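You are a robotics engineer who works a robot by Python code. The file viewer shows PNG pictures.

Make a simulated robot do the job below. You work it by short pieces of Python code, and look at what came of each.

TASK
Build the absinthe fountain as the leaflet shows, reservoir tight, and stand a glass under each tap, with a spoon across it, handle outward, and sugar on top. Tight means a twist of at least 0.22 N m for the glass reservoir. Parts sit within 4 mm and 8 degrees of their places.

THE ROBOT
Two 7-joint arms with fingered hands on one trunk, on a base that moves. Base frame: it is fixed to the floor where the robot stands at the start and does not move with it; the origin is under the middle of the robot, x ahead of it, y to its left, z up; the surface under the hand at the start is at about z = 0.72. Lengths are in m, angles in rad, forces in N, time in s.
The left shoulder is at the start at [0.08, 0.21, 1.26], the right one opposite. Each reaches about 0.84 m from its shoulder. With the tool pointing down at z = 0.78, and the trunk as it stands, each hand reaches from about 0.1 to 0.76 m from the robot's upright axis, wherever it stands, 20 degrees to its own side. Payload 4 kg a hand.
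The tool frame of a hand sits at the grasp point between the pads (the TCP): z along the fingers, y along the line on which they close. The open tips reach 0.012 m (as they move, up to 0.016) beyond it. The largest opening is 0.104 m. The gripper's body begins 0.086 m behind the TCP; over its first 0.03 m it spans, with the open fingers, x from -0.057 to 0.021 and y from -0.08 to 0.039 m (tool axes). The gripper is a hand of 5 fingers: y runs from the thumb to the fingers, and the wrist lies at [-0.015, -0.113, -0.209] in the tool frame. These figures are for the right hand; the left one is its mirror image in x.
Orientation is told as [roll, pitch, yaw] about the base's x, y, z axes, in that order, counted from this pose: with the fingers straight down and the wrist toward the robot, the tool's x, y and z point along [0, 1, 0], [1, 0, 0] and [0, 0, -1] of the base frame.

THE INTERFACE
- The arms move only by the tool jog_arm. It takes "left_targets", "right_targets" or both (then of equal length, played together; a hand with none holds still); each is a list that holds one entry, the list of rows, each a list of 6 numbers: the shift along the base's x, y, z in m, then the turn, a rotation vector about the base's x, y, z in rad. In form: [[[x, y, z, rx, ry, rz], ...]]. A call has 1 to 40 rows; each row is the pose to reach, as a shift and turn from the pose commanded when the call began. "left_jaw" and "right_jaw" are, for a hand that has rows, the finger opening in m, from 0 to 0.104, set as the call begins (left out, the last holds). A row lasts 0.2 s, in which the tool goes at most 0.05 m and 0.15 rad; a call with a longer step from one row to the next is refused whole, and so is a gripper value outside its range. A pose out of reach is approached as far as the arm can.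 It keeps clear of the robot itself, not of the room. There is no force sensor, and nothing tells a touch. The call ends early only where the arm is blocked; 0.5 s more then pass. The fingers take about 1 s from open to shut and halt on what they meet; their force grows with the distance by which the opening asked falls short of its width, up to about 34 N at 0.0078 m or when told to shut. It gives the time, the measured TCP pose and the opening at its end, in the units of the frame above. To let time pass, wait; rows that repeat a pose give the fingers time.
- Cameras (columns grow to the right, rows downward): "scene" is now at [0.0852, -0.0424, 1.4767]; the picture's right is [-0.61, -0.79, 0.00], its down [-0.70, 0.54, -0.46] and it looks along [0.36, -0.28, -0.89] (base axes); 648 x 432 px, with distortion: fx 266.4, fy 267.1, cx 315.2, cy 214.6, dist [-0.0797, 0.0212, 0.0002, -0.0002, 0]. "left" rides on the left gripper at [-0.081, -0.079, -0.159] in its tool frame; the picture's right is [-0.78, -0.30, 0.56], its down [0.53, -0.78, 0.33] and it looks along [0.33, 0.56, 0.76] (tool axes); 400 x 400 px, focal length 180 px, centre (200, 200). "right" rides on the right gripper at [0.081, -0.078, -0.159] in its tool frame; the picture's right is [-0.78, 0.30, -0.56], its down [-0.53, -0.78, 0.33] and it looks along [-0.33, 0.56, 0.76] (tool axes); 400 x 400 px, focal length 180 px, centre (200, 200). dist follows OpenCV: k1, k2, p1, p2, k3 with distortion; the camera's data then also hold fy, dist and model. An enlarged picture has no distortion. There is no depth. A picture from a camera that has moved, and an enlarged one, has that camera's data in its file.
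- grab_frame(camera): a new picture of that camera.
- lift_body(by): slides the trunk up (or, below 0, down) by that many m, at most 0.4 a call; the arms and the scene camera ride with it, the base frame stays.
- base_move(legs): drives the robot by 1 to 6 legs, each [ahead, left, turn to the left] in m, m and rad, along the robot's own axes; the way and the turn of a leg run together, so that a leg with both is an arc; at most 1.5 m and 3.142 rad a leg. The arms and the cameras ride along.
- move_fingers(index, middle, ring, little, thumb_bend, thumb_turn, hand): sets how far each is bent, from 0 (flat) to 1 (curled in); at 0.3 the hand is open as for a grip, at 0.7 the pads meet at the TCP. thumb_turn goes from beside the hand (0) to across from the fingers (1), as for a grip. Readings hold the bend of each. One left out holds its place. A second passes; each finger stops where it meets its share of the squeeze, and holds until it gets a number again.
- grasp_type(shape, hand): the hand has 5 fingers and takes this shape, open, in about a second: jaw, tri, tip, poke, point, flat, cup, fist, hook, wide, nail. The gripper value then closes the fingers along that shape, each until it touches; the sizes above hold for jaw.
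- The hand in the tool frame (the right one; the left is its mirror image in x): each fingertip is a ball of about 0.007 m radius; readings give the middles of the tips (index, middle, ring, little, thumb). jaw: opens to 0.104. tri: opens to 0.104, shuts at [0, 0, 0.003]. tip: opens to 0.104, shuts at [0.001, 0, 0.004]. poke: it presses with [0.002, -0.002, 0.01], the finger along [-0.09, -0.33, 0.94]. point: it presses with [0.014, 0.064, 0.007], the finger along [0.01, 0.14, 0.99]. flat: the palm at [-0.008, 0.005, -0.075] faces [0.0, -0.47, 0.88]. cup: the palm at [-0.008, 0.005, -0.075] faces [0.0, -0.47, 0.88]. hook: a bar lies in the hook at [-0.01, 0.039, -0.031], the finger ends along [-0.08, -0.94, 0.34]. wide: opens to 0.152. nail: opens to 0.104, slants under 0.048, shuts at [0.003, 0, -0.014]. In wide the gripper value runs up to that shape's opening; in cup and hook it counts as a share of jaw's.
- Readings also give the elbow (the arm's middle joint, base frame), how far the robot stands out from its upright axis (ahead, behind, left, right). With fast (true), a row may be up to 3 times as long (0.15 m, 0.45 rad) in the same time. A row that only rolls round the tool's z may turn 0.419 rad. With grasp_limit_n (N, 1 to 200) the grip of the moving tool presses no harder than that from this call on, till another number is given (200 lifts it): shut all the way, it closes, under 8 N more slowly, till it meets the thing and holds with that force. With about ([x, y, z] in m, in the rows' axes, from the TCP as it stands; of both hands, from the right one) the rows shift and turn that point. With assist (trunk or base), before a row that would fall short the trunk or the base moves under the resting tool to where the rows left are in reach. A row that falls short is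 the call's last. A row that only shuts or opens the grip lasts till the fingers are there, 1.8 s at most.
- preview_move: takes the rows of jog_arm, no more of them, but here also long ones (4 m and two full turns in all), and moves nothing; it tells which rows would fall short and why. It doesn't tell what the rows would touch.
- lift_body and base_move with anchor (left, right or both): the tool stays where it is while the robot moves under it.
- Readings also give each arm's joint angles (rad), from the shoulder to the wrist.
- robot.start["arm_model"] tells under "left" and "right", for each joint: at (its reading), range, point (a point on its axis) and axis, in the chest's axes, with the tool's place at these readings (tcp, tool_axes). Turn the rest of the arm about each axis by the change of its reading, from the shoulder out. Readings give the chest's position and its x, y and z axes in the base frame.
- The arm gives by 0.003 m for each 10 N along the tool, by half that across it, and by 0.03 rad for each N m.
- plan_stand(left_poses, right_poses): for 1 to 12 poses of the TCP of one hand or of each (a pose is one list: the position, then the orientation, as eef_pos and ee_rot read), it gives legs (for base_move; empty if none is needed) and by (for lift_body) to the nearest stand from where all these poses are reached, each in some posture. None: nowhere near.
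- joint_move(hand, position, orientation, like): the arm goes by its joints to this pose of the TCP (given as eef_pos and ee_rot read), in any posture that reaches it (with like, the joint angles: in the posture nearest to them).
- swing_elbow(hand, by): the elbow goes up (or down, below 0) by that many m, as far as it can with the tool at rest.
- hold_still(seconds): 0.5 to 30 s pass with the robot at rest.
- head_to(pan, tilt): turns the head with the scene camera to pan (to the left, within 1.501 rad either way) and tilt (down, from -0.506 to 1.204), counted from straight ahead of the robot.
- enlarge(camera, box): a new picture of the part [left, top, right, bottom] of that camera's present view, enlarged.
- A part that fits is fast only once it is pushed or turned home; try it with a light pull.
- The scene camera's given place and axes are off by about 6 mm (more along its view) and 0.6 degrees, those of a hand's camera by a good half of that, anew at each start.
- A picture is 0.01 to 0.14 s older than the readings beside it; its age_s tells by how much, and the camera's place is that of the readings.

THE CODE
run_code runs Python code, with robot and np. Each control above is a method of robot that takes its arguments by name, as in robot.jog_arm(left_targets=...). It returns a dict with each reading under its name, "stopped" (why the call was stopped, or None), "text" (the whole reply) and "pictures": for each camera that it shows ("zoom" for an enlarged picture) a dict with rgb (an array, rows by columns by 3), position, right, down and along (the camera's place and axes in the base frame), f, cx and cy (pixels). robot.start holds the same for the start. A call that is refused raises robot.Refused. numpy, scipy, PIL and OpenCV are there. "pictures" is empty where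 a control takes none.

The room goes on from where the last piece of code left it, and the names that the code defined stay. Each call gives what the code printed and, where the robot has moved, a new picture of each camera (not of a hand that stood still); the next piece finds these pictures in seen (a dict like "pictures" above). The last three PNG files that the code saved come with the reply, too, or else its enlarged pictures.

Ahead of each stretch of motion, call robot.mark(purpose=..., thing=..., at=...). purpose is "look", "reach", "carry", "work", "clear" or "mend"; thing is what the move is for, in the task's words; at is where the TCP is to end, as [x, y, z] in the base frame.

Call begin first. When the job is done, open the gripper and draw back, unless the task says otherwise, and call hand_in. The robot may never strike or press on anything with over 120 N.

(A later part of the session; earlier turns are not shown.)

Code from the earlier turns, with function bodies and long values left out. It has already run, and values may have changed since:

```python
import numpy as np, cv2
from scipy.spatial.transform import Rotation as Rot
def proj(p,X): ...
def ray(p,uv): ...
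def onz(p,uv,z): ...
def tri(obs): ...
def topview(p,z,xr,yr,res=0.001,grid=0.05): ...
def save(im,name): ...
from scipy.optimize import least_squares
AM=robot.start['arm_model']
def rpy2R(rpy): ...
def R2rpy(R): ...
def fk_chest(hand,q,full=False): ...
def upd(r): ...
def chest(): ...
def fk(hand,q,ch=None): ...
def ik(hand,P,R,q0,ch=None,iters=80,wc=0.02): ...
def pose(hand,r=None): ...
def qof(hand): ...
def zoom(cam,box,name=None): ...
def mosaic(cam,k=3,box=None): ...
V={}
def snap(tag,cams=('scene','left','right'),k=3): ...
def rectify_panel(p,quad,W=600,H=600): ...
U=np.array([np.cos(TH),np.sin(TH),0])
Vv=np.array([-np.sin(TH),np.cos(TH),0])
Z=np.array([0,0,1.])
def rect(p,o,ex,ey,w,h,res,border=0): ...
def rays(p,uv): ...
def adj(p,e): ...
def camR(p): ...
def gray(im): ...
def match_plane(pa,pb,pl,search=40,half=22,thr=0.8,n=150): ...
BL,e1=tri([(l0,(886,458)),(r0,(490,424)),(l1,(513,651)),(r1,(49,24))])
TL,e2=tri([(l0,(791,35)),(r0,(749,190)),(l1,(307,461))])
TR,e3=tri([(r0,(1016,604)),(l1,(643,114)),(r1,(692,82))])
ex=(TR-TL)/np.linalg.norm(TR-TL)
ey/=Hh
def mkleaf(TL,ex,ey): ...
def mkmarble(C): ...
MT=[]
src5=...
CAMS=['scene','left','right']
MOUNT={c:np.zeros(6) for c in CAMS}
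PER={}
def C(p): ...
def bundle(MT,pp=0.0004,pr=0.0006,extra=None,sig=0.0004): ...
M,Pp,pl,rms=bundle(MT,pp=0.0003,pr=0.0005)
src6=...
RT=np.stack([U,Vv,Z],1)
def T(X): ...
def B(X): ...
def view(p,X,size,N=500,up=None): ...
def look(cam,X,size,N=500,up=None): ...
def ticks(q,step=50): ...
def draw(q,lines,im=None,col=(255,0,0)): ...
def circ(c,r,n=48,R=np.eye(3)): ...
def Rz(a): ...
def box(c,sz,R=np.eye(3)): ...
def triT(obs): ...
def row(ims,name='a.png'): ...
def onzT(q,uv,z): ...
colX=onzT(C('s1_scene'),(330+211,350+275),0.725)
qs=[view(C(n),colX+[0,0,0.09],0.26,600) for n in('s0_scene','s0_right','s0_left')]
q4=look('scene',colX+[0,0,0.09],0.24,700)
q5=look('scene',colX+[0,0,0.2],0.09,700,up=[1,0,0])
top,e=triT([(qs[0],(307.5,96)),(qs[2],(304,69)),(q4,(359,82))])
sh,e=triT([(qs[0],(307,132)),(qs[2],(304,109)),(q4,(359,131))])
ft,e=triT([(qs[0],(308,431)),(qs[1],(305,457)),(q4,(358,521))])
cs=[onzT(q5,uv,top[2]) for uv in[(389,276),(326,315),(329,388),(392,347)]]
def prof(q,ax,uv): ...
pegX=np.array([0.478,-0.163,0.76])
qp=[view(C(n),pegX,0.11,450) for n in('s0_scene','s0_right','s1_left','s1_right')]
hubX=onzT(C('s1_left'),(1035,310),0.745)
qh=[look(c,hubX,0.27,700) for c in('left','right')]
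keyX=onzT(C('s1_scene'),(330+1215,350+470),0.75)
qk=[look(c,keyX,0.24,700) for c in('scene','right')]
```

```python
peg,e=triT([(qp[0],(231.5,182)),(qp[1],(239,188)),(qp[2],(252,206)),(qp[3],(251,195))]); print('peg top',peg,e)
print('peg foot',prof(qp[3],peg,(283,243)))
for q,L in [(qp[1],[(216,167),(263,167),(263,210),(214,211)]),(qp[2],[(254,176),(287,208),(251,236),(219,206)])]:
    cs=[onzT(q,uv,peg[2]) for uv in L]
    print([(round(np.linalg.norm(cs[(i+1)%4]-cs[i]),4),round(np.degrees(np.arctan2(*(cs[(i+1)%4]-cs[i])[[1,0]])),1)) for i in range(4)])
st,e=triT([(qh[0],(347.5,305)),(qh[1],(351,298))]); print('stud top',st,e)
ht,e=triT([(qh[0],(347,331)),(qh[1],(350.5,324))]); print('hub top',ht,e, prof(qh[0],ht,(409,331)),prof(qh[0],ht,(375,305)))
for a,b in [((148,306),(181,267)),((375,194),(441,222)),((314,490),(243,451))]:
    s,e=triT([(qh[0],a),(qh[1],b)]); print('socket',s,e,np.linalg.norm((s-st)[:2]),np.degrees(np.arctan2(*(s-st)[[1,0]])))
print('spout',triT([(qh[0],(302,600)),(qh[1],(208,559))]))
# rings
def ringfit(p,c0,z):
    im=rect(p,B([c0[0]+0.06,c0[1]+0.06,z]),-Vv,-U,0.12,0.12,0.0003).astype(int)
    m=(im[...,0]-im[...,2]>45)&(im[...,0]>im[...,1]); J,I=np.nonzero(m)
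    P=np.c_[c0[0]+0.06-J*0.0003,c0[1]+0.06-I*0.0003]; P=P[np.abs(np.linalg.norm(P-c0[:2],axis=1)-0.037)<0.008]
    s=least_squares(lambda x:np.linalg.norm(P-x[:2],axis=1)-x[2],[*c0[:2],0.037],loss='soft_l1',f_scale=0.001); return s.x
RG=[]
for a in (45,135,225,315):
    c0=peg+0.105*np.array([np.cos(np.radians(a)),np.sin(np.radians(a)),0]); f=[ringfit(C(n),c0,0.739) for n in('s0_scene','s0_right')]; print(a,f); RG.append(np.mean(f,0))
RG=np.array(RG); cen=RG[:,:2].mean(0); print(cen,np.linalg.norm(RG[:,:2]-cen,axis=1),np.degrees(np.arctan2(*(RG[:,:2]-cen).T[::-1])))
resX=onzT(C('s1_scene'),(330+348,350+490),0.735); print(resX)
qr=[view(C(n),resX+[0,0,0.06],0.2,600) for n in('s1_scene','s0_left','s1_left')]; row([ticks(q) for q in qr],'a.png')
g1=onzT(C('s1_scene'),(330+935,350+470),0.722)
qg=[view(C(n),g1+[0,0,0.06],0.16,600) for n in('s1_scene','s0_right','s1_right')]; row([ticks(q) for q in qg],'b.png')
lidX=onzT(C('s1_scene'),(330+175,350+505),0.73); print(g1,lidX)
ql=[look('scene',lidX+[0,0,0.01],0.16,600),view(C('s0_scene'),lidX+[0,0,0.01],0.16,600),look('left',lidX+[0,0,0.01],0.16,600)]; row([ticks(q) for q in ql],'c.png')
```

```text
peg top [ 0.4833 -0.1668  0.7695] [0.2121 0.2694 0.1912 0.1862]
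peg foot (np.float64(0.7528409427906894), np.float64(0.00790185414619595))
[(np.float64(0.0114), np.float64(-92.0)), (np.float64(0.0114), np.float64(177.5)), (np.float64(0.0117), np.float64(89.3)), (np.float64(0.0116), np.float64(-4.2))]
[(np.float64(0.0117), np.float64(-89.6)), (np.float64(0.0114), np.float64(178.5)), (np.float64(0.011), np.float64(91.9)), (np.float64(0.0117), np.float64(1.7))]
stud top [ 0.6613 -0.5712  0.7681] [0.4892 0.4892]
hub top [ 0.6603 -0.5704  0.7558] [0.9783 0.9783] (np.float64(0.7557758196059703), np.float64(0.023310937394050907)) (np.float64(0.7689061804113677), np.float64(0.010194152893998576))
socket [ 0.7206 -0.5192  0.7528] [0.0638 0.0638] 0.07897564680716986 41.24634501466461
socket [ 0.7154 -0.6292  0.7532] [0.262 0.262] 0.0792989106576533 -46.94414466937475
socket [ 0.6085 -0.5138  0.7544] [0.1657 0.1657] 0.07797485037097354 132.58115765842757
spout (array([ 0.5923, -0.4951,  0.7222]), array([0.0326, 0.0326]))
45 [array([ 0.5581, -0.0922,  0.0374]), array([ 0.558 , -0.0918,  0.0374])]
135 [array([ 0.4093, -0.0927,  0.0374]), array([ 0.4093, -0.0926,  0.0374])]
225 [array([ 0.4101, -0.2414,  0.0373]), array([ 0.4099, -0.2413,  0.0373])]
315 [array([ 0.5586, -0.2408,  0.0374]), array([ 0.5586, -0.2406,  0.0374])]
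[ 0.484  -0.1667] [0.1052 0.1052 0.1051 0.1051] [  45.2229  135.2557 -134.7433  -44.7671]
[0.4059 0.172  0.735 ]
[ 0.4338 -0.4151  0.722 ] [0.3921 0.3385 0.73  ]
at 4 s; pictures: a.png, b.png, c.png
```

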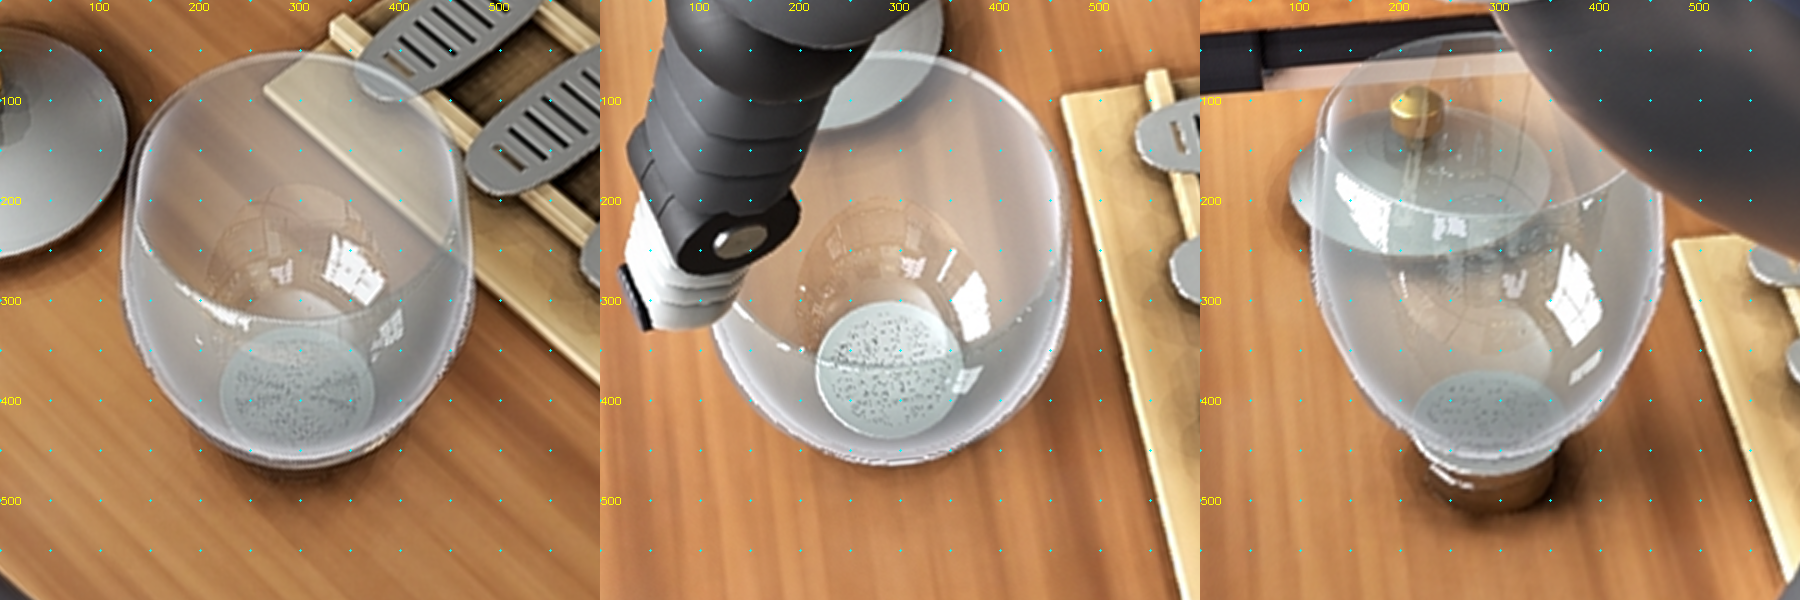

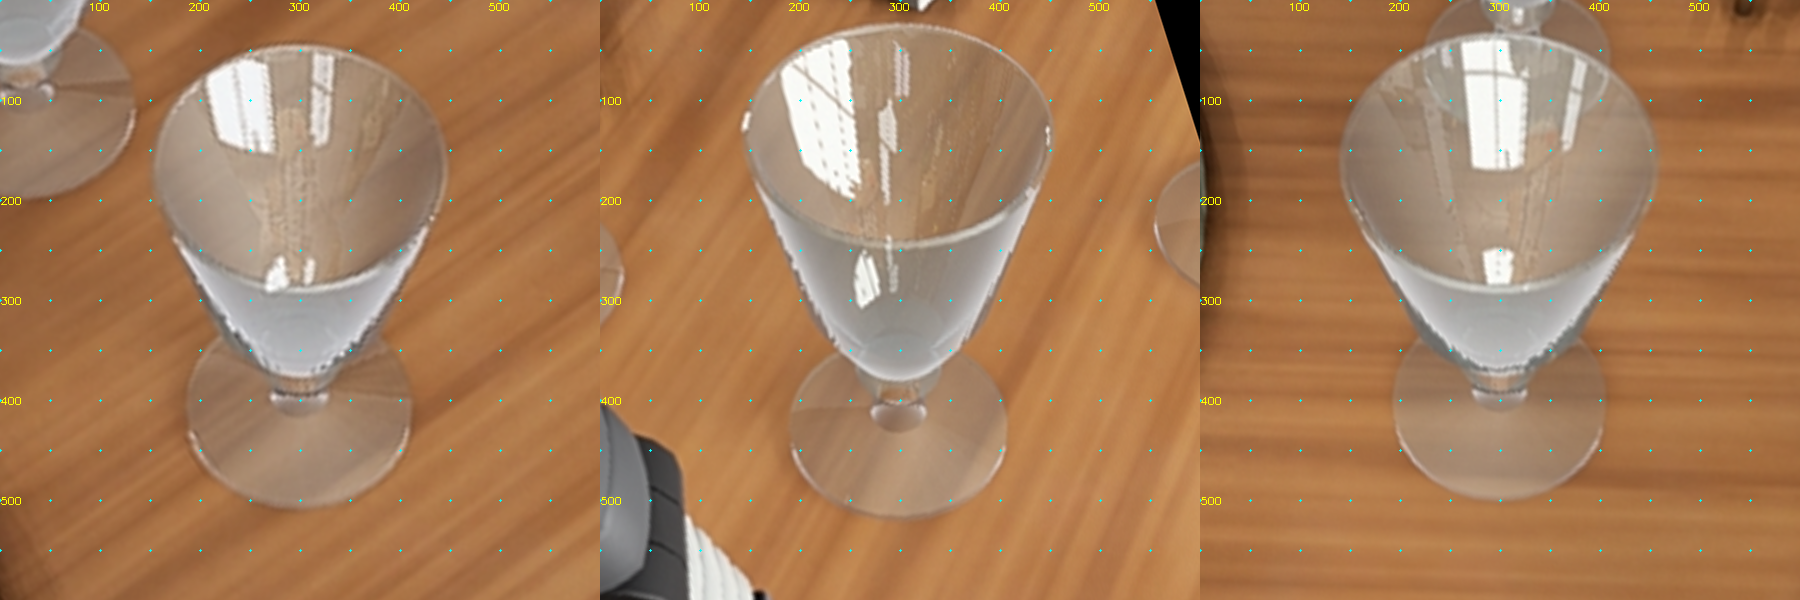

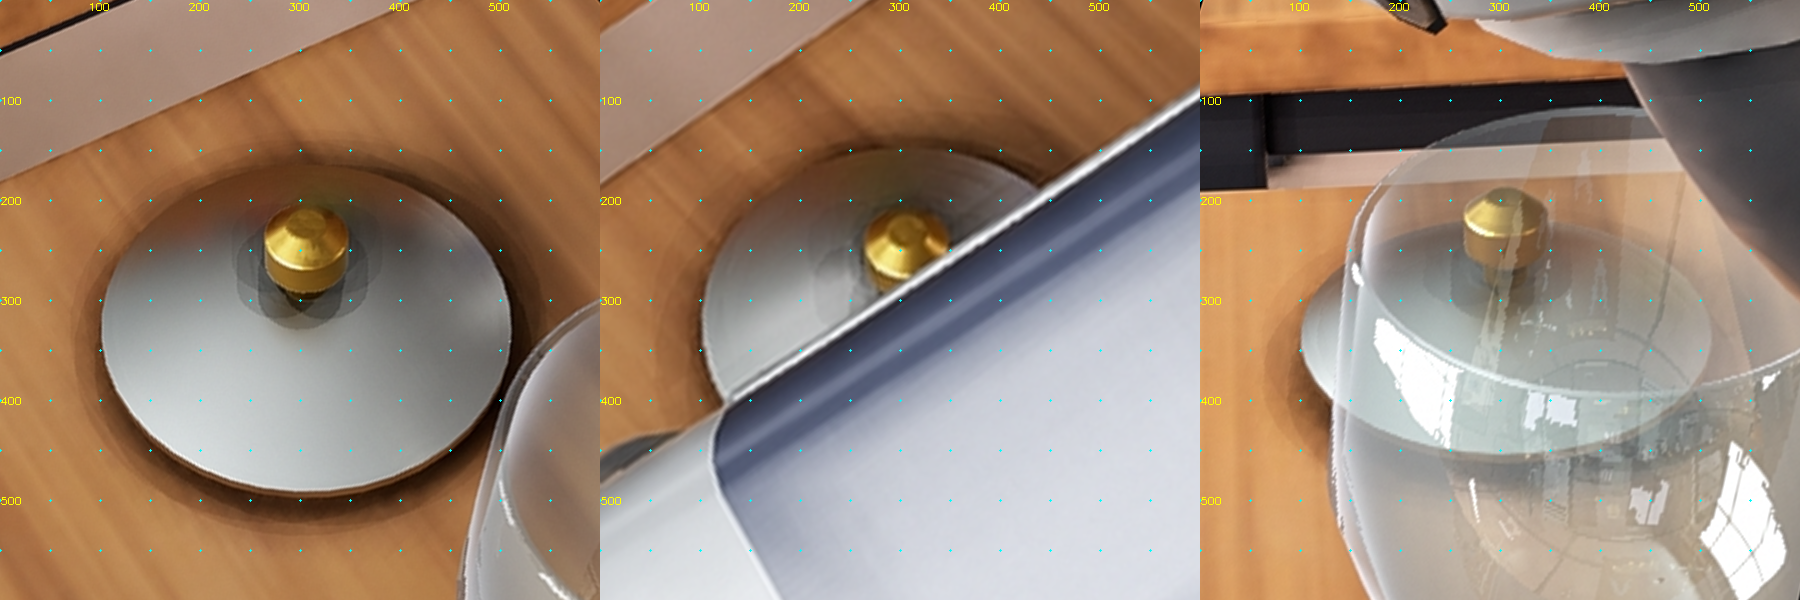

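```python
src7=r'''
def fitcirc(obs,c0,r0,fixz=None,fixr=None):
    """horizontal circle (table axes) through outline points: obs=[(q,[uv,..]),..]"""
    def f(x):
        z=x[2] if fixz is None else fixz; r=x[3] if fixr is None else fixr; out=[]
        for q,L in obs:
            for uv in L:
                P=onzT(q,uv,z); out.append(np.linalg.norm(P[:2]-x[:2])-r)
        return np.r_[out,1e-4*(x-np.r_[c0,r0])]
    s=least_squares(f,np.r_[c0,r0]); x=s.x.copy()
    if fixz is not None: x[2]=fixz
    if fixr is not None: x[3]=fixr
    return x,round(1e3*np.sqrt(np.mean(s.fun[:-4]**2)),2)
'''
open('fit.py','w').write(src7); exec(src7)
rim=fitcirc([(qr[0],[(300,51),(300,318),(136,200),(462,200),(180,287)]),(qr[1],[(300,53),(290,367),(458,200),(180,347)]),(qr[2],[(280,31),(290,214),(126,125),(420,177)])],resX+[0,0,.1],0.05); print('res rim',rim)
bot=fitcirc([(qr[0],[(221,390),(375,390),(298,328)]),(qr[1],[(217,370),(362,370),(290,301),(290,438)]),(qr[2],[(213,420),(368,420),(290,371)])],resX,0.026); print('res floor',bot)
for uv in[(111,225),(116,290),(150,370),(212,435),(222,470),(226,485)]: print(uv,np.round(prof(qr[2],rim[0],uv),4))
for uv in[(121,260),(474,260)]: print(uv,np.round(prof(qr[0],rim[0],uv),4))
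grim=fitcirc([(qg[0],[(300,44),(154,168),(448,168),(300,293)]),(qg[1],[(300,24),(145,130),(453,130),(300,248)]),(qg[2],[(300,32),(140,160),(458,160),(300,291)])],g1+[0,0,.11],0.036); print('glass rim',grim)
gf=fitcirc([(qg[0],[(186,410),(412,410),(300,508)]),(qg[1],[(189,430),(407,430),(300,519)]),(qg[2],[(193,405),(406,405),(300,501)])],g1,0.036); print('glass foot',gf)
for uv in[(165,200),(205,295),(245,355),(275,392),(271,415)]: print(uv,np.round(prof(qg[1],grim[0],uv),4))
lf=fitcirc([(ql[0],[(101,330),(512,330),(306,492),(306,165)]),(ql[1],[(102,330),(306,149)]),(ql[2],[(100,335),(306,455),(512,335)])],lidX,0.055); print('lid',lf)
kt=triT([(ql[0],(306,221)),(ql[1],(307,231)),(ql[2],(305,196))]); print('knob top',kt)
for uv in[(263,220),(263,248)]: print(uv,np.round(prof(ql[2],kt[0],uv),4))
g=C('s1_scene')
save(rect(g,B([0.85,0.5,0.722]),-Vv,-U,1.3,0.62,0.0008),'a.png')
spX=onzT(g,(330+415,350+355),0.745); print(spX)
qq=[look('scene',spX+[0.02,0.025,0],0.26,800),view(C('s0_right'),spX+[0.02,0.025,0],0.26,800)]; row([ticks(q) for q in qq],'b.png')
```

```text
res rim (array([0.401 , 0.1678, 0.871 , 0.0502]), np.float64(1.05))
res floor (array([0.4018, 0.1686, 0.7436, 0.0269]), np.float64(0.28))
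(111, 225) [0.8347 0.0557]
(116, 290) [0.8085 0.0557]
(150, 370) [0.7725 0.0464]
(212, 435) [0.7397 0.0264]
(222, 470) [0.7225 0.0234]
(226, 485) [0.715  0.0221]
(121, 260) [0.8395 0.056 ]
(474, 260) [0.8392 0.0561]
glass rim (array([ 0.4339, -0.415 ,  0.847 ,  0.0367]), np.float64(0.27))
glass foot (array([ 0.4342, -0.4151,  0.7223,  0.032 ]), np.float64(0.21))
(165, 200) [0.8263 0.0332]
(205, 295) [0.787 0.025]
(245, 355) [0.7586 0.0151]
(275, 392) [0.7401 0.007 ]
(271, 415) [0.7286 0.0083]
lid (array([0.3934, 0.3371, 0.7311, 0.0551]), np.float64(0.17))
knob top (array([0.3934, 0.3375, 0.7736]), array([0.1809, 0.147 , 0.1463]))
(263, 220) [0.7661 0.0111]
(263, 248) [0.7573 0.0111]
[0.5554 0.1303 0.745 ]
at 4 s; pictures: a.png, b.png
```

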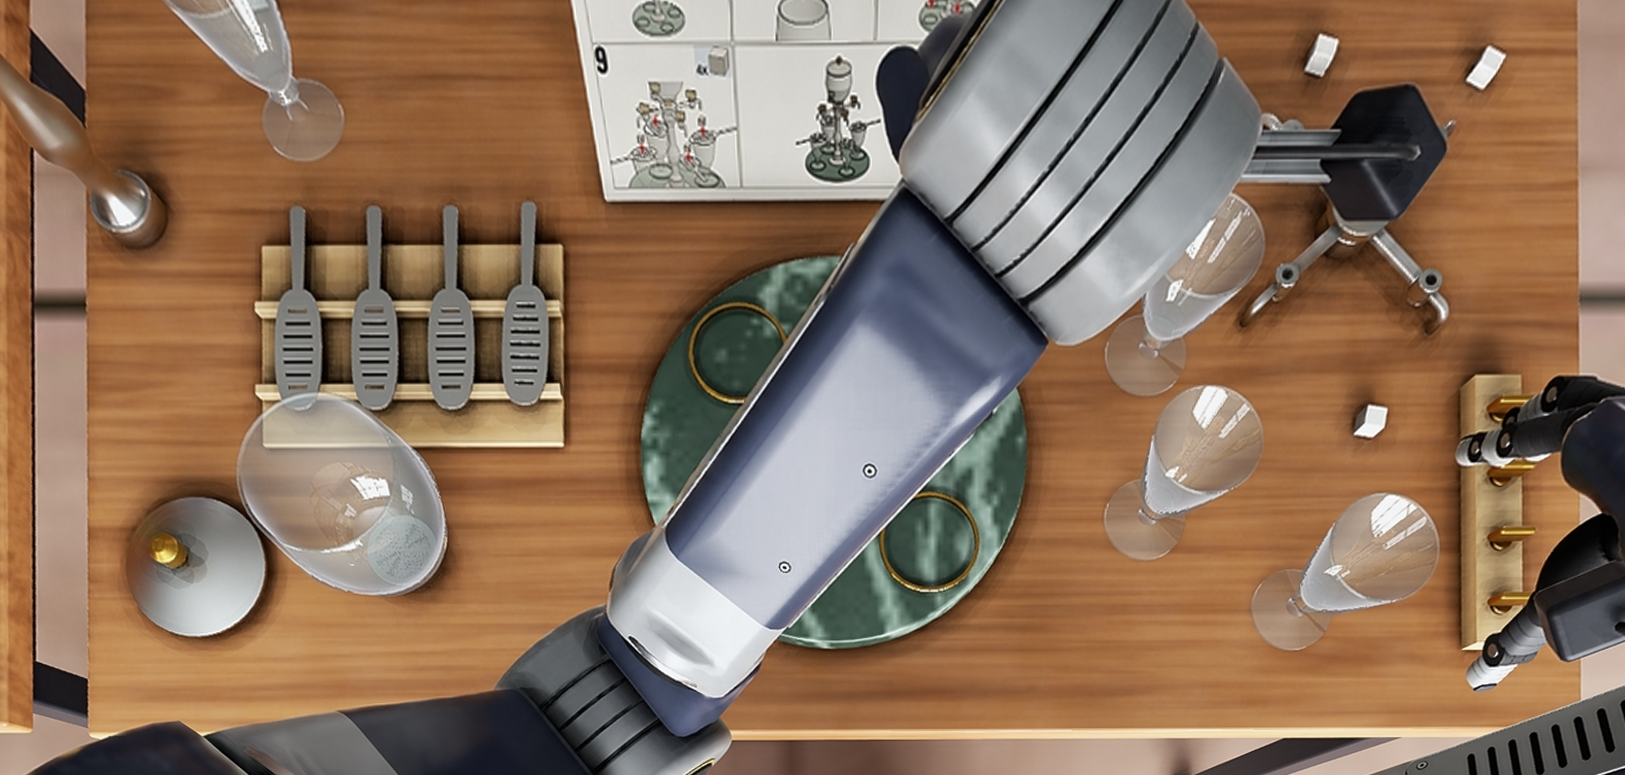

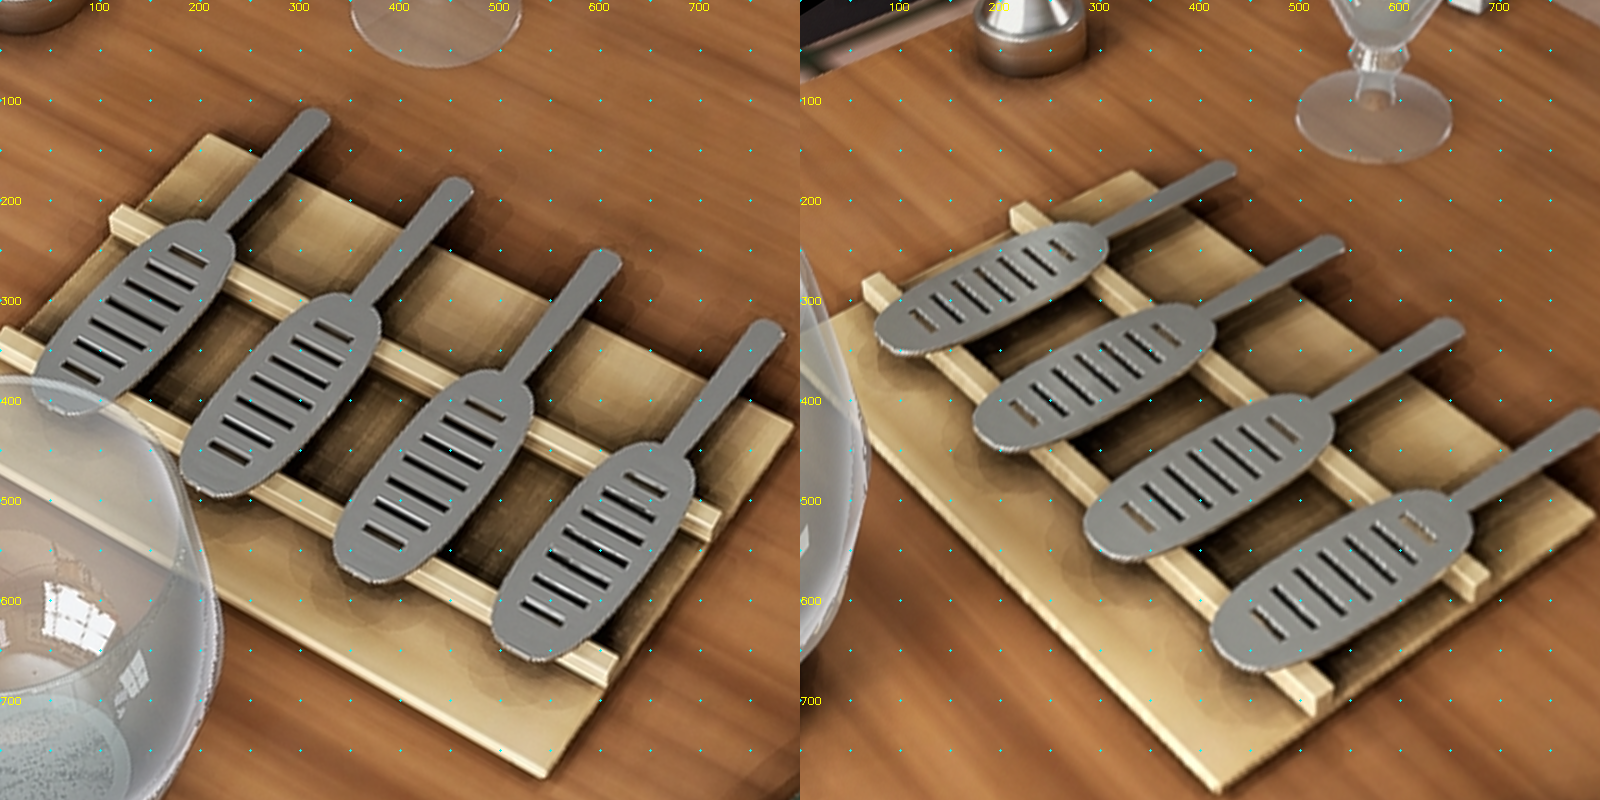

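```python
n_,d_=pl['leaf']; 
ex_=ex-n_*(ex@n_); ex_/=np.linalg.norm(ex_); ey_=np.cross(n_,ex_); o_=TL+n_*(d_-n_@TL)
zz=C(zoom('right',[125,60,180,120])); zl=C(zoom('left',[220,125,266,171]))
ims=[rect(p,o_+0.295*ex_+0.195*ey_,ex_,ey_,0.1,0.1,0.00016) for p in(zz,zl)]; row(ims,'a.png')
src8=r'''
def RTool(zdir,xdir=None,ydir=None):
    """tool rotation (table axes) from z and x or y"""
    z=np.array(zdir,float); z/=np.linalg.norm(z)
    if xdir is not None: x=np.array(xdir,float); x-=z*(x@z); x/=np.linalg.norm(x); y=np.cross(z,x)
    else: y=np.array(ydir,float); y-=z*(y@z); y/=np.linalg.norm(y); x=np.cross(y,z)
    return np.stack([x,y,z],1)
def dirv(az,el=0):
    az,el=np.radians(az),np.radians(el); return np.array([np.cos(az)*np.cos(el),np.sin(az)*np.cos(el),np.sin(el)])
def Rside(hand,az,down=0):
    return RTool(dirv(az,-down),xdir=Z if hand=='right' else -Z)
def Rdown(az,tilt=0):
    """fingers down, y (thumb->fingers) toward az; tilt>0 leans z toward az"""
    return RTool(dirv(az,-90+tilt),ydir=dirv(az,tilt))
def chat(du=0,dv=0,dz=0,dth=0):
    c,Rc=chest(); return c+B([du,dv,dz]),Rz(dth)@Rc
def ikT(hand,P,R,q0=None,ch=None,**k):
    q,ep,er=ik(hand,B(P),RT@R,qof(hand) if q0 is None else q0,ch,**k); pts=T(fk(hand,q,ch)[2])
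    lo,hi=np.array(AM[hand]['range']).T
    return dict(q=q,ep=ep,er=er,elbow=pts[3],wrist=pts[5],marg=np.minimum(q-lo,hi-q).min(),pts=pts)
def fmt(s): return 'q=%s ep=%.3f er=%.2f marg=%.2f elbow=%s wrist=%s'%(np.round(s['q'],2),s['ep'],s['er'],s['marg'],np.round(s['elbow'],2),np.round(s['wrist'],2))
'''
open('plan.py','w').write(src8); exec(src8)
COL=np.array([0.6745,0.3893,0.72]); F=np.array([0.484,-0.1667,0.738])
print(T(chest()[0]))
for az in(-20,0,20):
  for dn in(0,20):
    print(az,dn,'pick',fmt(ikT('left',COL+[0,0,0.148],Rside('left',az,dn))))
    print('    place',fmt(ikT('left',np.r_[F[:2],0.753+0.148],Rside('left',az-90,dn))))
print('top pick',fmt(ikT('left',COL+[0,0,0.203],Rdown(0))))
print('top place',fmt(ikT('left',np.r_[F[:2],0.956],Rdown(0))))
print('top place',fmt(ikT('left',np.r_[F[:2],0.956],Rdown(-90))))
```

```text
[ 0.0016 -0.1489  1.261 ]
-20 0 pick q=[ 0.65  0.84  1.06  0.05  1.53 -0.76 -1.14] ep=0.012 er=0.03 marg=0.02 elbow=[0.26 0.18 1.05] wrist=[0.43 0.34 0.87]
    place q=[-0.21  0.35  0.39  0.88  1.5  -1.39 -0.37] ep=0.000 er=0.00 marg=0.62 elbow=[0.16 0.04 0.97] wrist=[0.45 0.07 0.89]
-20 20 pick q=[ 0.52  0.75  0.58  0.46  1.38 -0.45 -0.6 ] ep=0.000 er=0.00 marg=0.43 elbow=[0.25 0.15 1.03] wrist=[0.45 0.35 0.93]
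    place q=[-0.23  0.3   0.33  1.19  1.22 -1.3  -0.24] ep=0.000 er=0.00 marg=0.71 elbow=[0.15 0.04 0.97] wrist=[0.45 0.06 0.96]
0 0 pick q=[ 0.51  0.8  -0.04  0.05  0.25  0.73  1.41] ep=0.001 er=0.00 marg=0.02 elbow=[0.26 0.16 1.04] wrist=[0.46 0.28 0.85]
    place q=[-0.37  0.07  0.33  1.19  1.8  -0.92 -0.4 ] ep=0.000 er=0.00 marg=1.06 elbow=[0.08 0.06 0.96] wrist=[0.37 0.04 0.89]
0 20 pick q=[ 0.27  0.66  0.66  0.62 -0.17  0.09  1.12] ep=0.000 er=0.00 marg=0.59 elbow=[0.25 0.1  1.02] wrist=[0.47 0.28 0.93]
    place q=[-0.36  0.04  0.29  1.46  1.25 -0.82 -0.06] ep=0.000 er=0.00 marg=1.10 elbow=[0.07 0.06 0.96] wrist=[0.37 0.04 0.96]
20 0 pick q=[ 0.19  0.55  0.39  0.81 -1.59 -0.45  2.98] ep=0.033 er=0.32 marg=0.02 elbow=[0.22 0.08 1.  ] wrist=[0.48 0.22 0.94]
    place q=[-1.3  -0.18  0.8   1.35 -0.18  0.36  1.87] ep=0.000 er=0.00 marg=0.57 elbow=[0.05 0.12 0.97] wrist=[ 0.31 -0.01  0.89]
20 20 pick q=[ 0.28  0.68  0.19  0.59 -1.57 -0.6   2.98] ep=0.009 er=0.05 marg=0.02 elbow=[0.25 0.1  1.02] wrist=[0.52 0.22 0.94]
    place q=[-0.7  -0.14  0.32  1.61  0.76 -0.24  0.61] ep=0.000 er=0.00 marg=0.95 elbow=[0.03 0.1  0.97] wrist=[ 0.31 -0.02  0.96]
top pick q=[ 0.61  1.33  0.31  0.05  0.17 -0.88 -0.84] ep=0.003 er=0.01 marg=0.02 elbow=[0.32 0.22 1.17] wrist=[0.56 0.4  1.13]
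top place q=[-0.71  0.48  0.1   1.67 -0.4  -1.59  0.49] ep=0.000 er=0.00 marg=0.42 elbow=[ 0.17 -0.02  0.99] wrist=[ 0.37 -0.15  1.17]
top place q=[ 0.18  0.8  -0.73  1.34  1.06 -1.54 -0.88] ep=0.000 er=0.00 marg=0.47 elbow=[0.28 0.11 1.04] wrist=[ 0.5  -0.05  1.17]
at 4 s; pictures: a.png
```

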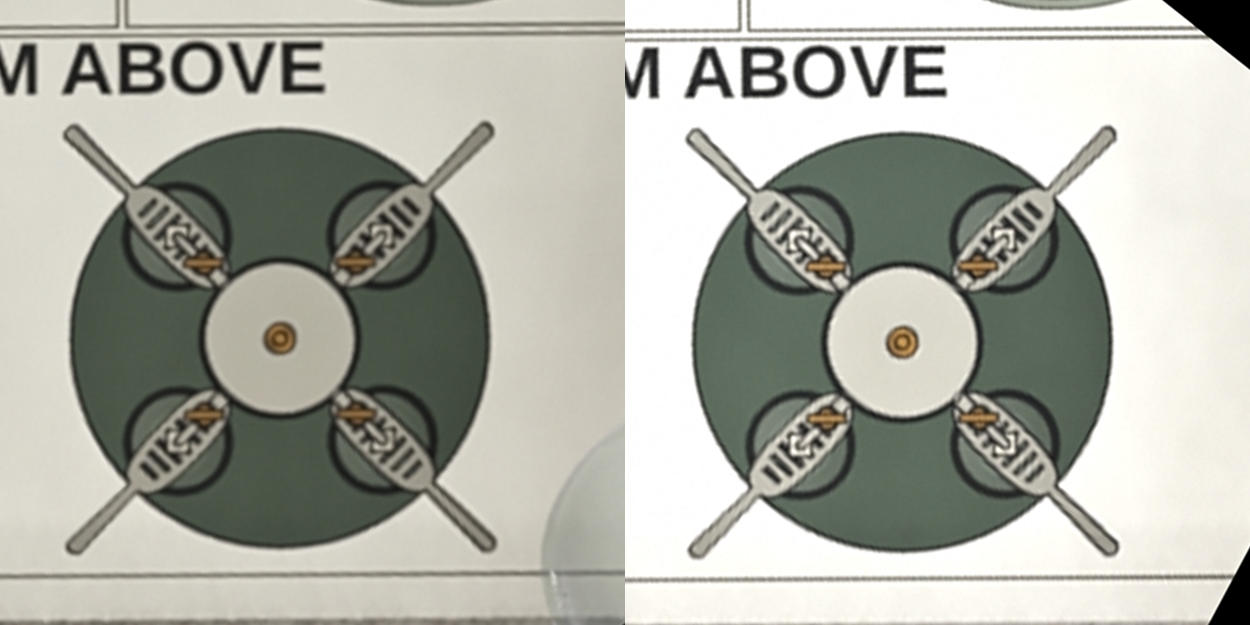

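```python
src9=r'''
from scipy.spatial.transform import Slerp
SAMP={'left':[],'right':[]}; CMD={}
def add_sample(h,rd,p):
    P,R=pose(h,rd); SAMP[h].append((R.T@(p['position']-P),R.T@camR(p)))
def nominal(h):
    return np.mean([s[0] for s in SAMP[h]],0),Rot.from_matrix([s[1] for s in SAMP[h]]).mean().as_matrix()
def tcp_from(p):
    t,Rn=nominal(p['cam']); R=Rot.from_matrix(camR(p)).as_matrix()@Rn.T; return T(p['position']-R@t),RT.T@R
def tcp(h):
    """TCP pose in table axes, from the hand camera's place"""
    p=robot.grab_frame(camera=h)['pictures'][h]; p['cam']=h; return tcp_from(p)
def rv(Ra,Rb): return Rot.from_matrix(Rb@Ra.T).as_rotvec()
def path(P0,R0_,wps,v=0.042,w=0.13,blend=0.5,n=None,ease=True):
    """smooth rows through waypoints [(P,R or None),..]"""
    Ps=[np.array(P0,float)];Rs=[R0_]
    for P,R in wps: Ps.append(np.array(P,float)); Rs.append(Rs[-1] if R is None else R)
    L=np.array([max(np.linalg.norm(Ps[i+1]-Ps[i])/v,np.linalg.norm(rv(Rs[i],Rs[i+1]))/w,1e-3) for i in range(len(wps))]); s=np.r_[0,np.cumsum(L)]
    tot=s[-1]; ramp=min(2.0,tot/2) if ease else 0
    N=n or max(1,int(np.ceil(tot+ramp)))
    t=np.linspace(0,1,400); a=max(ramp/(tot+ramp),1e-6); vel=np.clip(np.minimum(t,1-t)/a,0,1); cum=np.r_[0,np.cumsum((vel[1:]+vel[:-1])/2)]; cum*=tot/cum[-1]
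    ss=np.interp(np.arange(1,N+1)/N,t,cum); sl=Slerp(s,Rot.from_matrix(Rs)); Ps=np.array(Ps); out=[]
    for x in ss:
        hw=min(blend*2,x,tot-x); xs=np.clip(x+np.linspace(-hw,hw,9),0,tot)
        out.append((np.array([np.interp(xs,s,Ps[:,k]).mean() for k in range(3)]),sl(xs).mean().as_matrix()))
    return out
def torows(ref,poses):
    return [[float(x) for x in np.r_[B(P-ref[0]),B(rv(ref[1],R))]] for P,R in poses]
def brief(r,hands=('left','right')):
    print('t',r['t'],'stopped:',r['stopped'])
    for h in hands:
        print(' ',h,T(r[h+'_eef_pos']),'w',r[h+'_width'],r[h+'_shape'],'q',r[h+'_joint angles'],'elbow',np.round(T(r[h+'_elbow']),2))
    known=('t:','left_','right_','trunk travel','robot x','stands out','chest','head pan')
    for ln in r['text'].splitlines():
        if not ln.startswith(known): print('  !',ln)
def run(plans,jaw={},refs={},quiet=False,**kw):
    """plans: {hand:[(P,R),..]} table axes; refs: pose the rows count from (default: as measured)"""
    n=max(len(p) for p in plans.values()); a={}; rows={}
    for h,p in plans.items():
        ref=refs.get(h) or tcp(h); rows[h]=torows(ref,list(p)+[p[-1]]*(n-len(p))); a[h+'_targets']=[rows[h]]
        if h in jaw: a[h+'_jaw']=float(jaw[h])
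    r=upd(robot.jog_arm(**a,**kw))
    for h,p in plans.items():
        CMD[h]=p[-1]
        if h in r['pictures']: add_sample(h,r,r['pictures'][h])
    if not quiet:
        brief(r,list(plans))
        for h,p in plans.items():
            P,R=tcp(h); print('  err mm',(P-p[-1][0])*1e3,'deg',np.degrees(rv(p[-1][1],R)))
    return r
def preview(plans):
    n=max(len(p) for p in plans.values())
    r=robot.preview_move(**{h+'_targets':[torows(tcp(h),list(p)+[p[-1]]*(n-len(p)))] for h,p in plans.items()}); print(n,'rows:',r['text'])
def mark(purpose,thing,P): robot.mark(purpose=purpose,thing=thing,at=[float(x) for x in B(P)])
# ---- clearance model
def hand_spheres(h,w=0.07):
    s=[]
    for x in(0.006,-0.011,-0.028,-0.043):
        y=w/2+0.007 if x>-0.02 else 0.059
        for f in(0,0.33,0.66,1): s.append([x,y*(1-f)+0.028*f+0.012*np.sin(np.pi*f),0.003-0.075*f-(0.02*(1-f) if x<-0.04 else 0),0.009+0.003*f])
    for f in(0,0.33,0.66,1): s.append([0,-(w/2+0.007)*(1-f)-0.052*f-0.005*np.sin(np.pi*f),0.003-0.09*f,0.009+0.012*f])
    for x in(0,-0.035):
        for y,z in[(0.012,-0.095),(-0.02,-0.115),(-0.05,-0.135)]: s.append([x,y,z,0.025])
    s+= [[-0.015,-0.083,-0.169,0.05],[-0.015,-0.113,-0.209,0.055],[0.085,-0.085,-0.168,0.032],[0.05,-0.1,-0.19,0.02]]
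    s=np.array(s)
    if h=='left': s[:,0]*=-1
    return s
def arm_spheres(pts):
    s=[np.r_[pts[5],0.068],np.r_[pts[3],0.068]]
    for f in(.25,.5,.75): s.append(np.r_[pts[3]*(1-f)+pts[5]*f,0.055]); s.append(np.r_[pts[1]*(1-f)+pts[3]*f,0.06])
    return np.array(s)
OBS={}
def dist_obs(sp,o):
    P=sp[:,:3]
    if o[0]=='cyl':
        _,c,r,z0,z1=o; dr=np.linalg.norm(P[:,:2]-np.array(c)[:2],axis=1)-r; dz=np.maximum(z0-P[:,2],P[:,2]-z1)
        d=np.where((dr>0)&(dz>0),np.hypot(dr,dz),np.maximum(dr,dz))
    elif o[0]=='cap':
        _,a,b,r=o; a=np.array(a);b=np.array(b); t=np.clip((P-a)@(b-a)/((b-a)@(b-a)),0,1); d=np.linalg.norm(P-a-t[:,None]*(b-a),axis=1)-r
    else:
        _,c,sz,R=o; q=np.abs((P-c)@R)-np.array(sz)/2; d=np.linalg.norm(np.maximum(q,0),axis=1)+np.minimum(q.max(1),0)
    return d-sp[:,3]
def check(h,poses,w=0.07,skip=(),held=None,q0=None,ch=None,show=0.04,verbose=True):
    q=qof(h) if q0 is None else q0; best={}; hs=hand_spheres(h,w); worst=(0,0,9)
    for i,(P,R) in enumerate(poses):
        s=ikT(h,P,R,q,ch,iters=25); dq=np.abs(s['q']-q).max(); q=s['q']; worst=(max(worst[0],s['ep']),max(worst[1],dq),min(worst[2],s['marg']))
        parts={'hand':np.c_[P+hs[:,:3]@R.T,hs[:,3]],'arm':arm_spheres(s['pts'])}
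        if held is not None: parts['held']=np.c_[P+held[:,:3]@R.T,held[:,3]]
        for k,o in OBS.items():
            if any(k.startswith(x) for x in skip): continue
            for pn,sp in parts.items():
                d=dist_obs(sp,o); j=d.argmin()
                if d[j]<best.get((k,pn),(9,))[0]: best[(k,pn)]=(d[j],i,j)
    if verbose:
        print(h,len(poses),'rows; ik err %.3f max dq %.2f marg %.2f'%worst,'| end',fmt(s))
        print('   near:',['%s/%s %.0fmm r%d s%d'%(k[0],k[1],v[0]*1e3,v[1],v[2]) for k,v in sorted(best.items(),key=lambda x:x[1][0]) if v[0]<show])
    return q
'''
open('mot.py','w').write(src9); exec(src9)
for t in('s0','s1'):
    for h in('left','right'): add_sample(h,V[t+'_'+h]['rd'],V[t+'_'+h])
g=C('s1_scene')
GL={'g1':np.array([0.434,-0.415]),'g2':onzT(g,(330+917,350+359),0.7223)[:2],'g3':onzT(g,(330+1068,350+538),0.7223)[:2],'g4':onzT(g,(330+346,350+227),0.7223)[:2]}; print(GL)
RES=np.array([0.4015,0.168]); LID=np.array([0.3934,0.3373]); HUB=np.array([0.661,-0.571])
OBS['table']=('box',np.array([0.57,-0.167,0.70]),(0.61,1.2,0.04),np.eye(3))
OBS['table2']=('box',np.array([0.57,1.0,0.72]),(0.65,1.08,0.04),np.eye(3))
lc=T((TL+TR)/2+ey*0.15); OBS['leaflet']=('box',lc,(0.42,0.30,0.01),np.stack([T(ex),T(ey),T(np.cross(ex,ey))],1))
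OBS['marble']=('cyl',F,0.155,0.72,0.741); OBS['dome']=('cyl',F,0.04,0.72,0.753); OBS['peg']=('cyl',F,0.008,0.72,0.77)
OBS['column']=('cyl',COL,0.019,0.72,0.929); OBS['res']=('cyl',RES,0.056,0.72,0.871); OBS['lid']=('cyl',LID,0.055,0.72,0.774)
for k,c in GL.items(): OBS[k]=('cyl',c,0.037,0.72,0.847)
OBS['hub']=('cyl',HUB,0.11,0.72,0.768); OBS['spoons']=('box',np.array([0.585,0.17,0.735]),(0.19,0.245,0.03),np.eye(3)); OBS['keys']=('box',np.array([0.44,-0.69,0.74]),(0.22,0.04,0.045),np.eye(3))
Pl,Rl=tcp('left'); print(Pl,Rl)
Rg=Rside('left',-8,18); G=COL+[0,0,0.148]; pre=G-0.075*Rg[:,2]+[0,0,0.0]
Rmid=Slerp([0,1],Rot.from_matrix([Rl,Rg]))(0.75).as_matrix()
pA=path(Pl,Rl,[([0.52,0.25,1.02],Rmid),(pre,Rg)])
q=check('left',pA); check('left',path(pre,Rg,[(G,None)]),q0=q); preview({'left':pA+path(pre,Rg,[(G,None)])})
```

```text
{'g1': array([ 0.434, -0.415]), 'g2': array([ 0.5665, -0.417 ]), 'g3': array([ 0.3623, -0.5338]), 'g4': array([0.7524, 0.2559])}
[ 0.4206 -0.2315  1.0298] [[ 0.0058  1.     -0.0019]
 [ 1.     -0.0058  0.0018]
 [ 0.0017 -0.0019 -1.    ]]
left 19 rows; ik err 0.000 max dq 0.20 marg 0.12 | end q=[ 0.19  0.51  0.91  0.98  1.08 -0.39 -0.21] ep=0.000 er=0.00 marg=0.95 elbow=[0.22 0.07 0.99] wrist=[0.39 0.32 0.94]
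   near: []
left 3 rows; ik err 0.000 max dq 0.33 marg 0.54 | end q=[ 0.28  0.73  0.97  0.57  1.51 -0.31 -0.88] ep=0.000 er=0.00 marg=0.54 elbow=[0.27 0.1  1.03] wrist=[0.46 0.31 0.92]
   near: ['column/hand 14mm r2 s4', 'res/arm 26mm r2 s6']
22 rows: every row is in reach
left fingertips at the last pose, as now bent (base frame): [[0.809, 0.121, 0.873], [0.806, 0.124, 0.856], [0.799, 0.129, 0.841], [0.778, 0.139, 0.833], [0.744, 0.023, 0.868]]
at 4 s; pictures: scene
```

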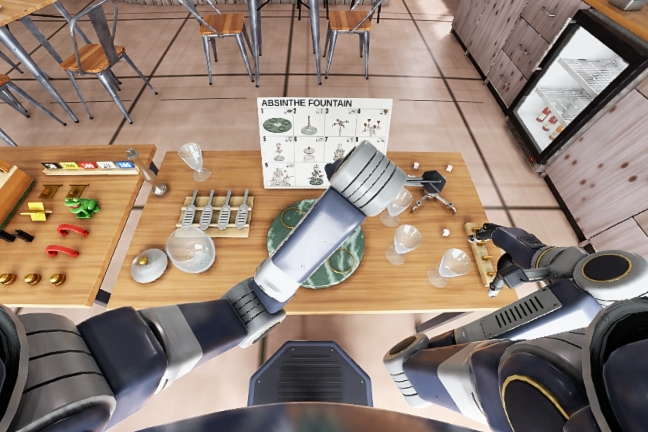

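```python
mark('reach','column',G)
r=upd(robot.grasp_type(shape='tri',hand='left')); print(r['left_fingertips'],r['left_width'],r['left_bend'])
r=run({'left':pA},jaw={'left':0.07}); print(r['left_fingertips'])
```

```text
[[-0.0083, 0.0584, 0.0031], [0.0091, 0.0591, 0.0038], [0.0245, -0.0063, -0.0521], [0.0366, -0.0088, -0.0568], [-0.0001, -0.0588, 0.0027]] 0.1021 [0.31, 0.3, 0.93, 0.93, 0.3, 0.97]
t 8.9 stopped: None
  left [0.6    0.4023 0.8891] w 0.0697 tri q [0.421, 0.421, 0.485, 0.998, 1.152, -0.297, -0.033] elbow [0.18 0.09 0.98]
  ! left joints allow a turn about the tool's z of: [0.0, 0.0]
  err mm [-5.175   3.5133 -0.9695] deg [-0.0313 -0.1203 -0.2711]
[[-0.0088, 0.0417, 0.0038], [0.0088, 0.0416, 0.0038], [0.0256, -0.0066, -0.0545], [0.0366, -0.0086, -0.0615], [0.0004, -0.0436, 0.0034]]
at 9 s; pictures: scene, left
```

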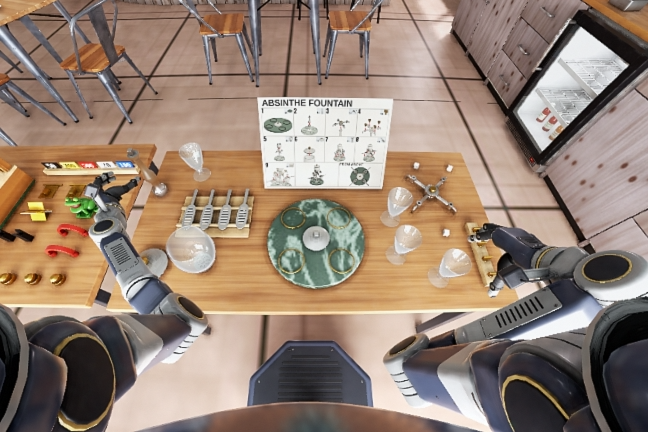

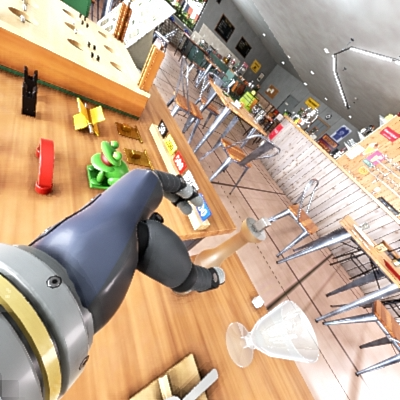

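```python
print(r['text']); print(pre,tcp('left')[0],tcp('right'))
snap('s2',('scene','left'))
save(V['s2_left']['rgb'],'a.png')
save(rect(C('s2_scene'),B([0.88,0.5,0.722]),-Vv,-U,1.3,0.65,0.0008),'b.png')
```

```text
t: 8.9
left_eef_pos: [0.7131, 0.1155, 0.8891]
left_ee_rot: [-1.256, 0.003, 0.998]
left_width: 0.0697
left_shape: tri
left_bend: [0.43, 0.44, 0.95, 0.96, 0.43, 0.99]
left_fingertips: [[-0.0088, 0.0417, 0.0038], [0.0088, 0.0416, 0.0038], [0.0256, -0.0066, -0.0545], [0.0366, -0.0086, -0.0615], [0.0004, -0.0436, 0.0034]]
left_joint angles: [0.421, 0.421, 0.485, 0.998, 1.152, -0.297, -0.033]
left_elbow: [0.204, 0.01, 0.9783]
right_eef_pos: [0.0649, -0.5813, 0.9817]
right_ee_rot: [0.001, 0.001, -0.435]
right_width: 0.1037
right_shape: jaw
right_bend: [0.3, 0.3, 0.3, 0.3, 0.3, 0.97]
right_fingertips: [[0.0057, 0.0575, 0.0027], [-0.0109, 0.0594, 0.0042], [-0.0278, 0.0586, 0.0], [-0.0429, 0.0573, -0.0195], [-0.0001, -0.0589, 0.0032]]
right_joint angles: [-0.157, 0.159, 1.187, 2.32, 0.445, -1.993, -0.785]
right_elbow: [-0.0364, -0.3523, 0.9627]
left joints allow a turn about the tool's z of: [0.0, 0.0]
trunk travel left (down, up): [-0.635, 0.205]
robot x, y, heading: [-0.0601, -0.1326, -0.43]
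stands out: [0.621, 0.27, 0.628, 0.417]
chest position: [-0.0594, -0.1351, 1.261]
chest axes: [[0.9072, -0.4206, -0.0018], [0.4206, 0.9072, -0.0004], [0.0018, -0.0004, 1.0]]
head pan, tilt: [0.0, 1.002]
[0.6039 0.3992 0.8912] [0.5987 0.4027 0.8902] (array([ 0.3026, -0.5028,  0.9806]), array([[ 0.0038,  1.    , -0.001 ],
       [ 1.    , -0.0038,  0.0015],
       [ 0.0015, -0.001 , -1.    ]]))
at 9 s; pictures: a.png, b.png
```

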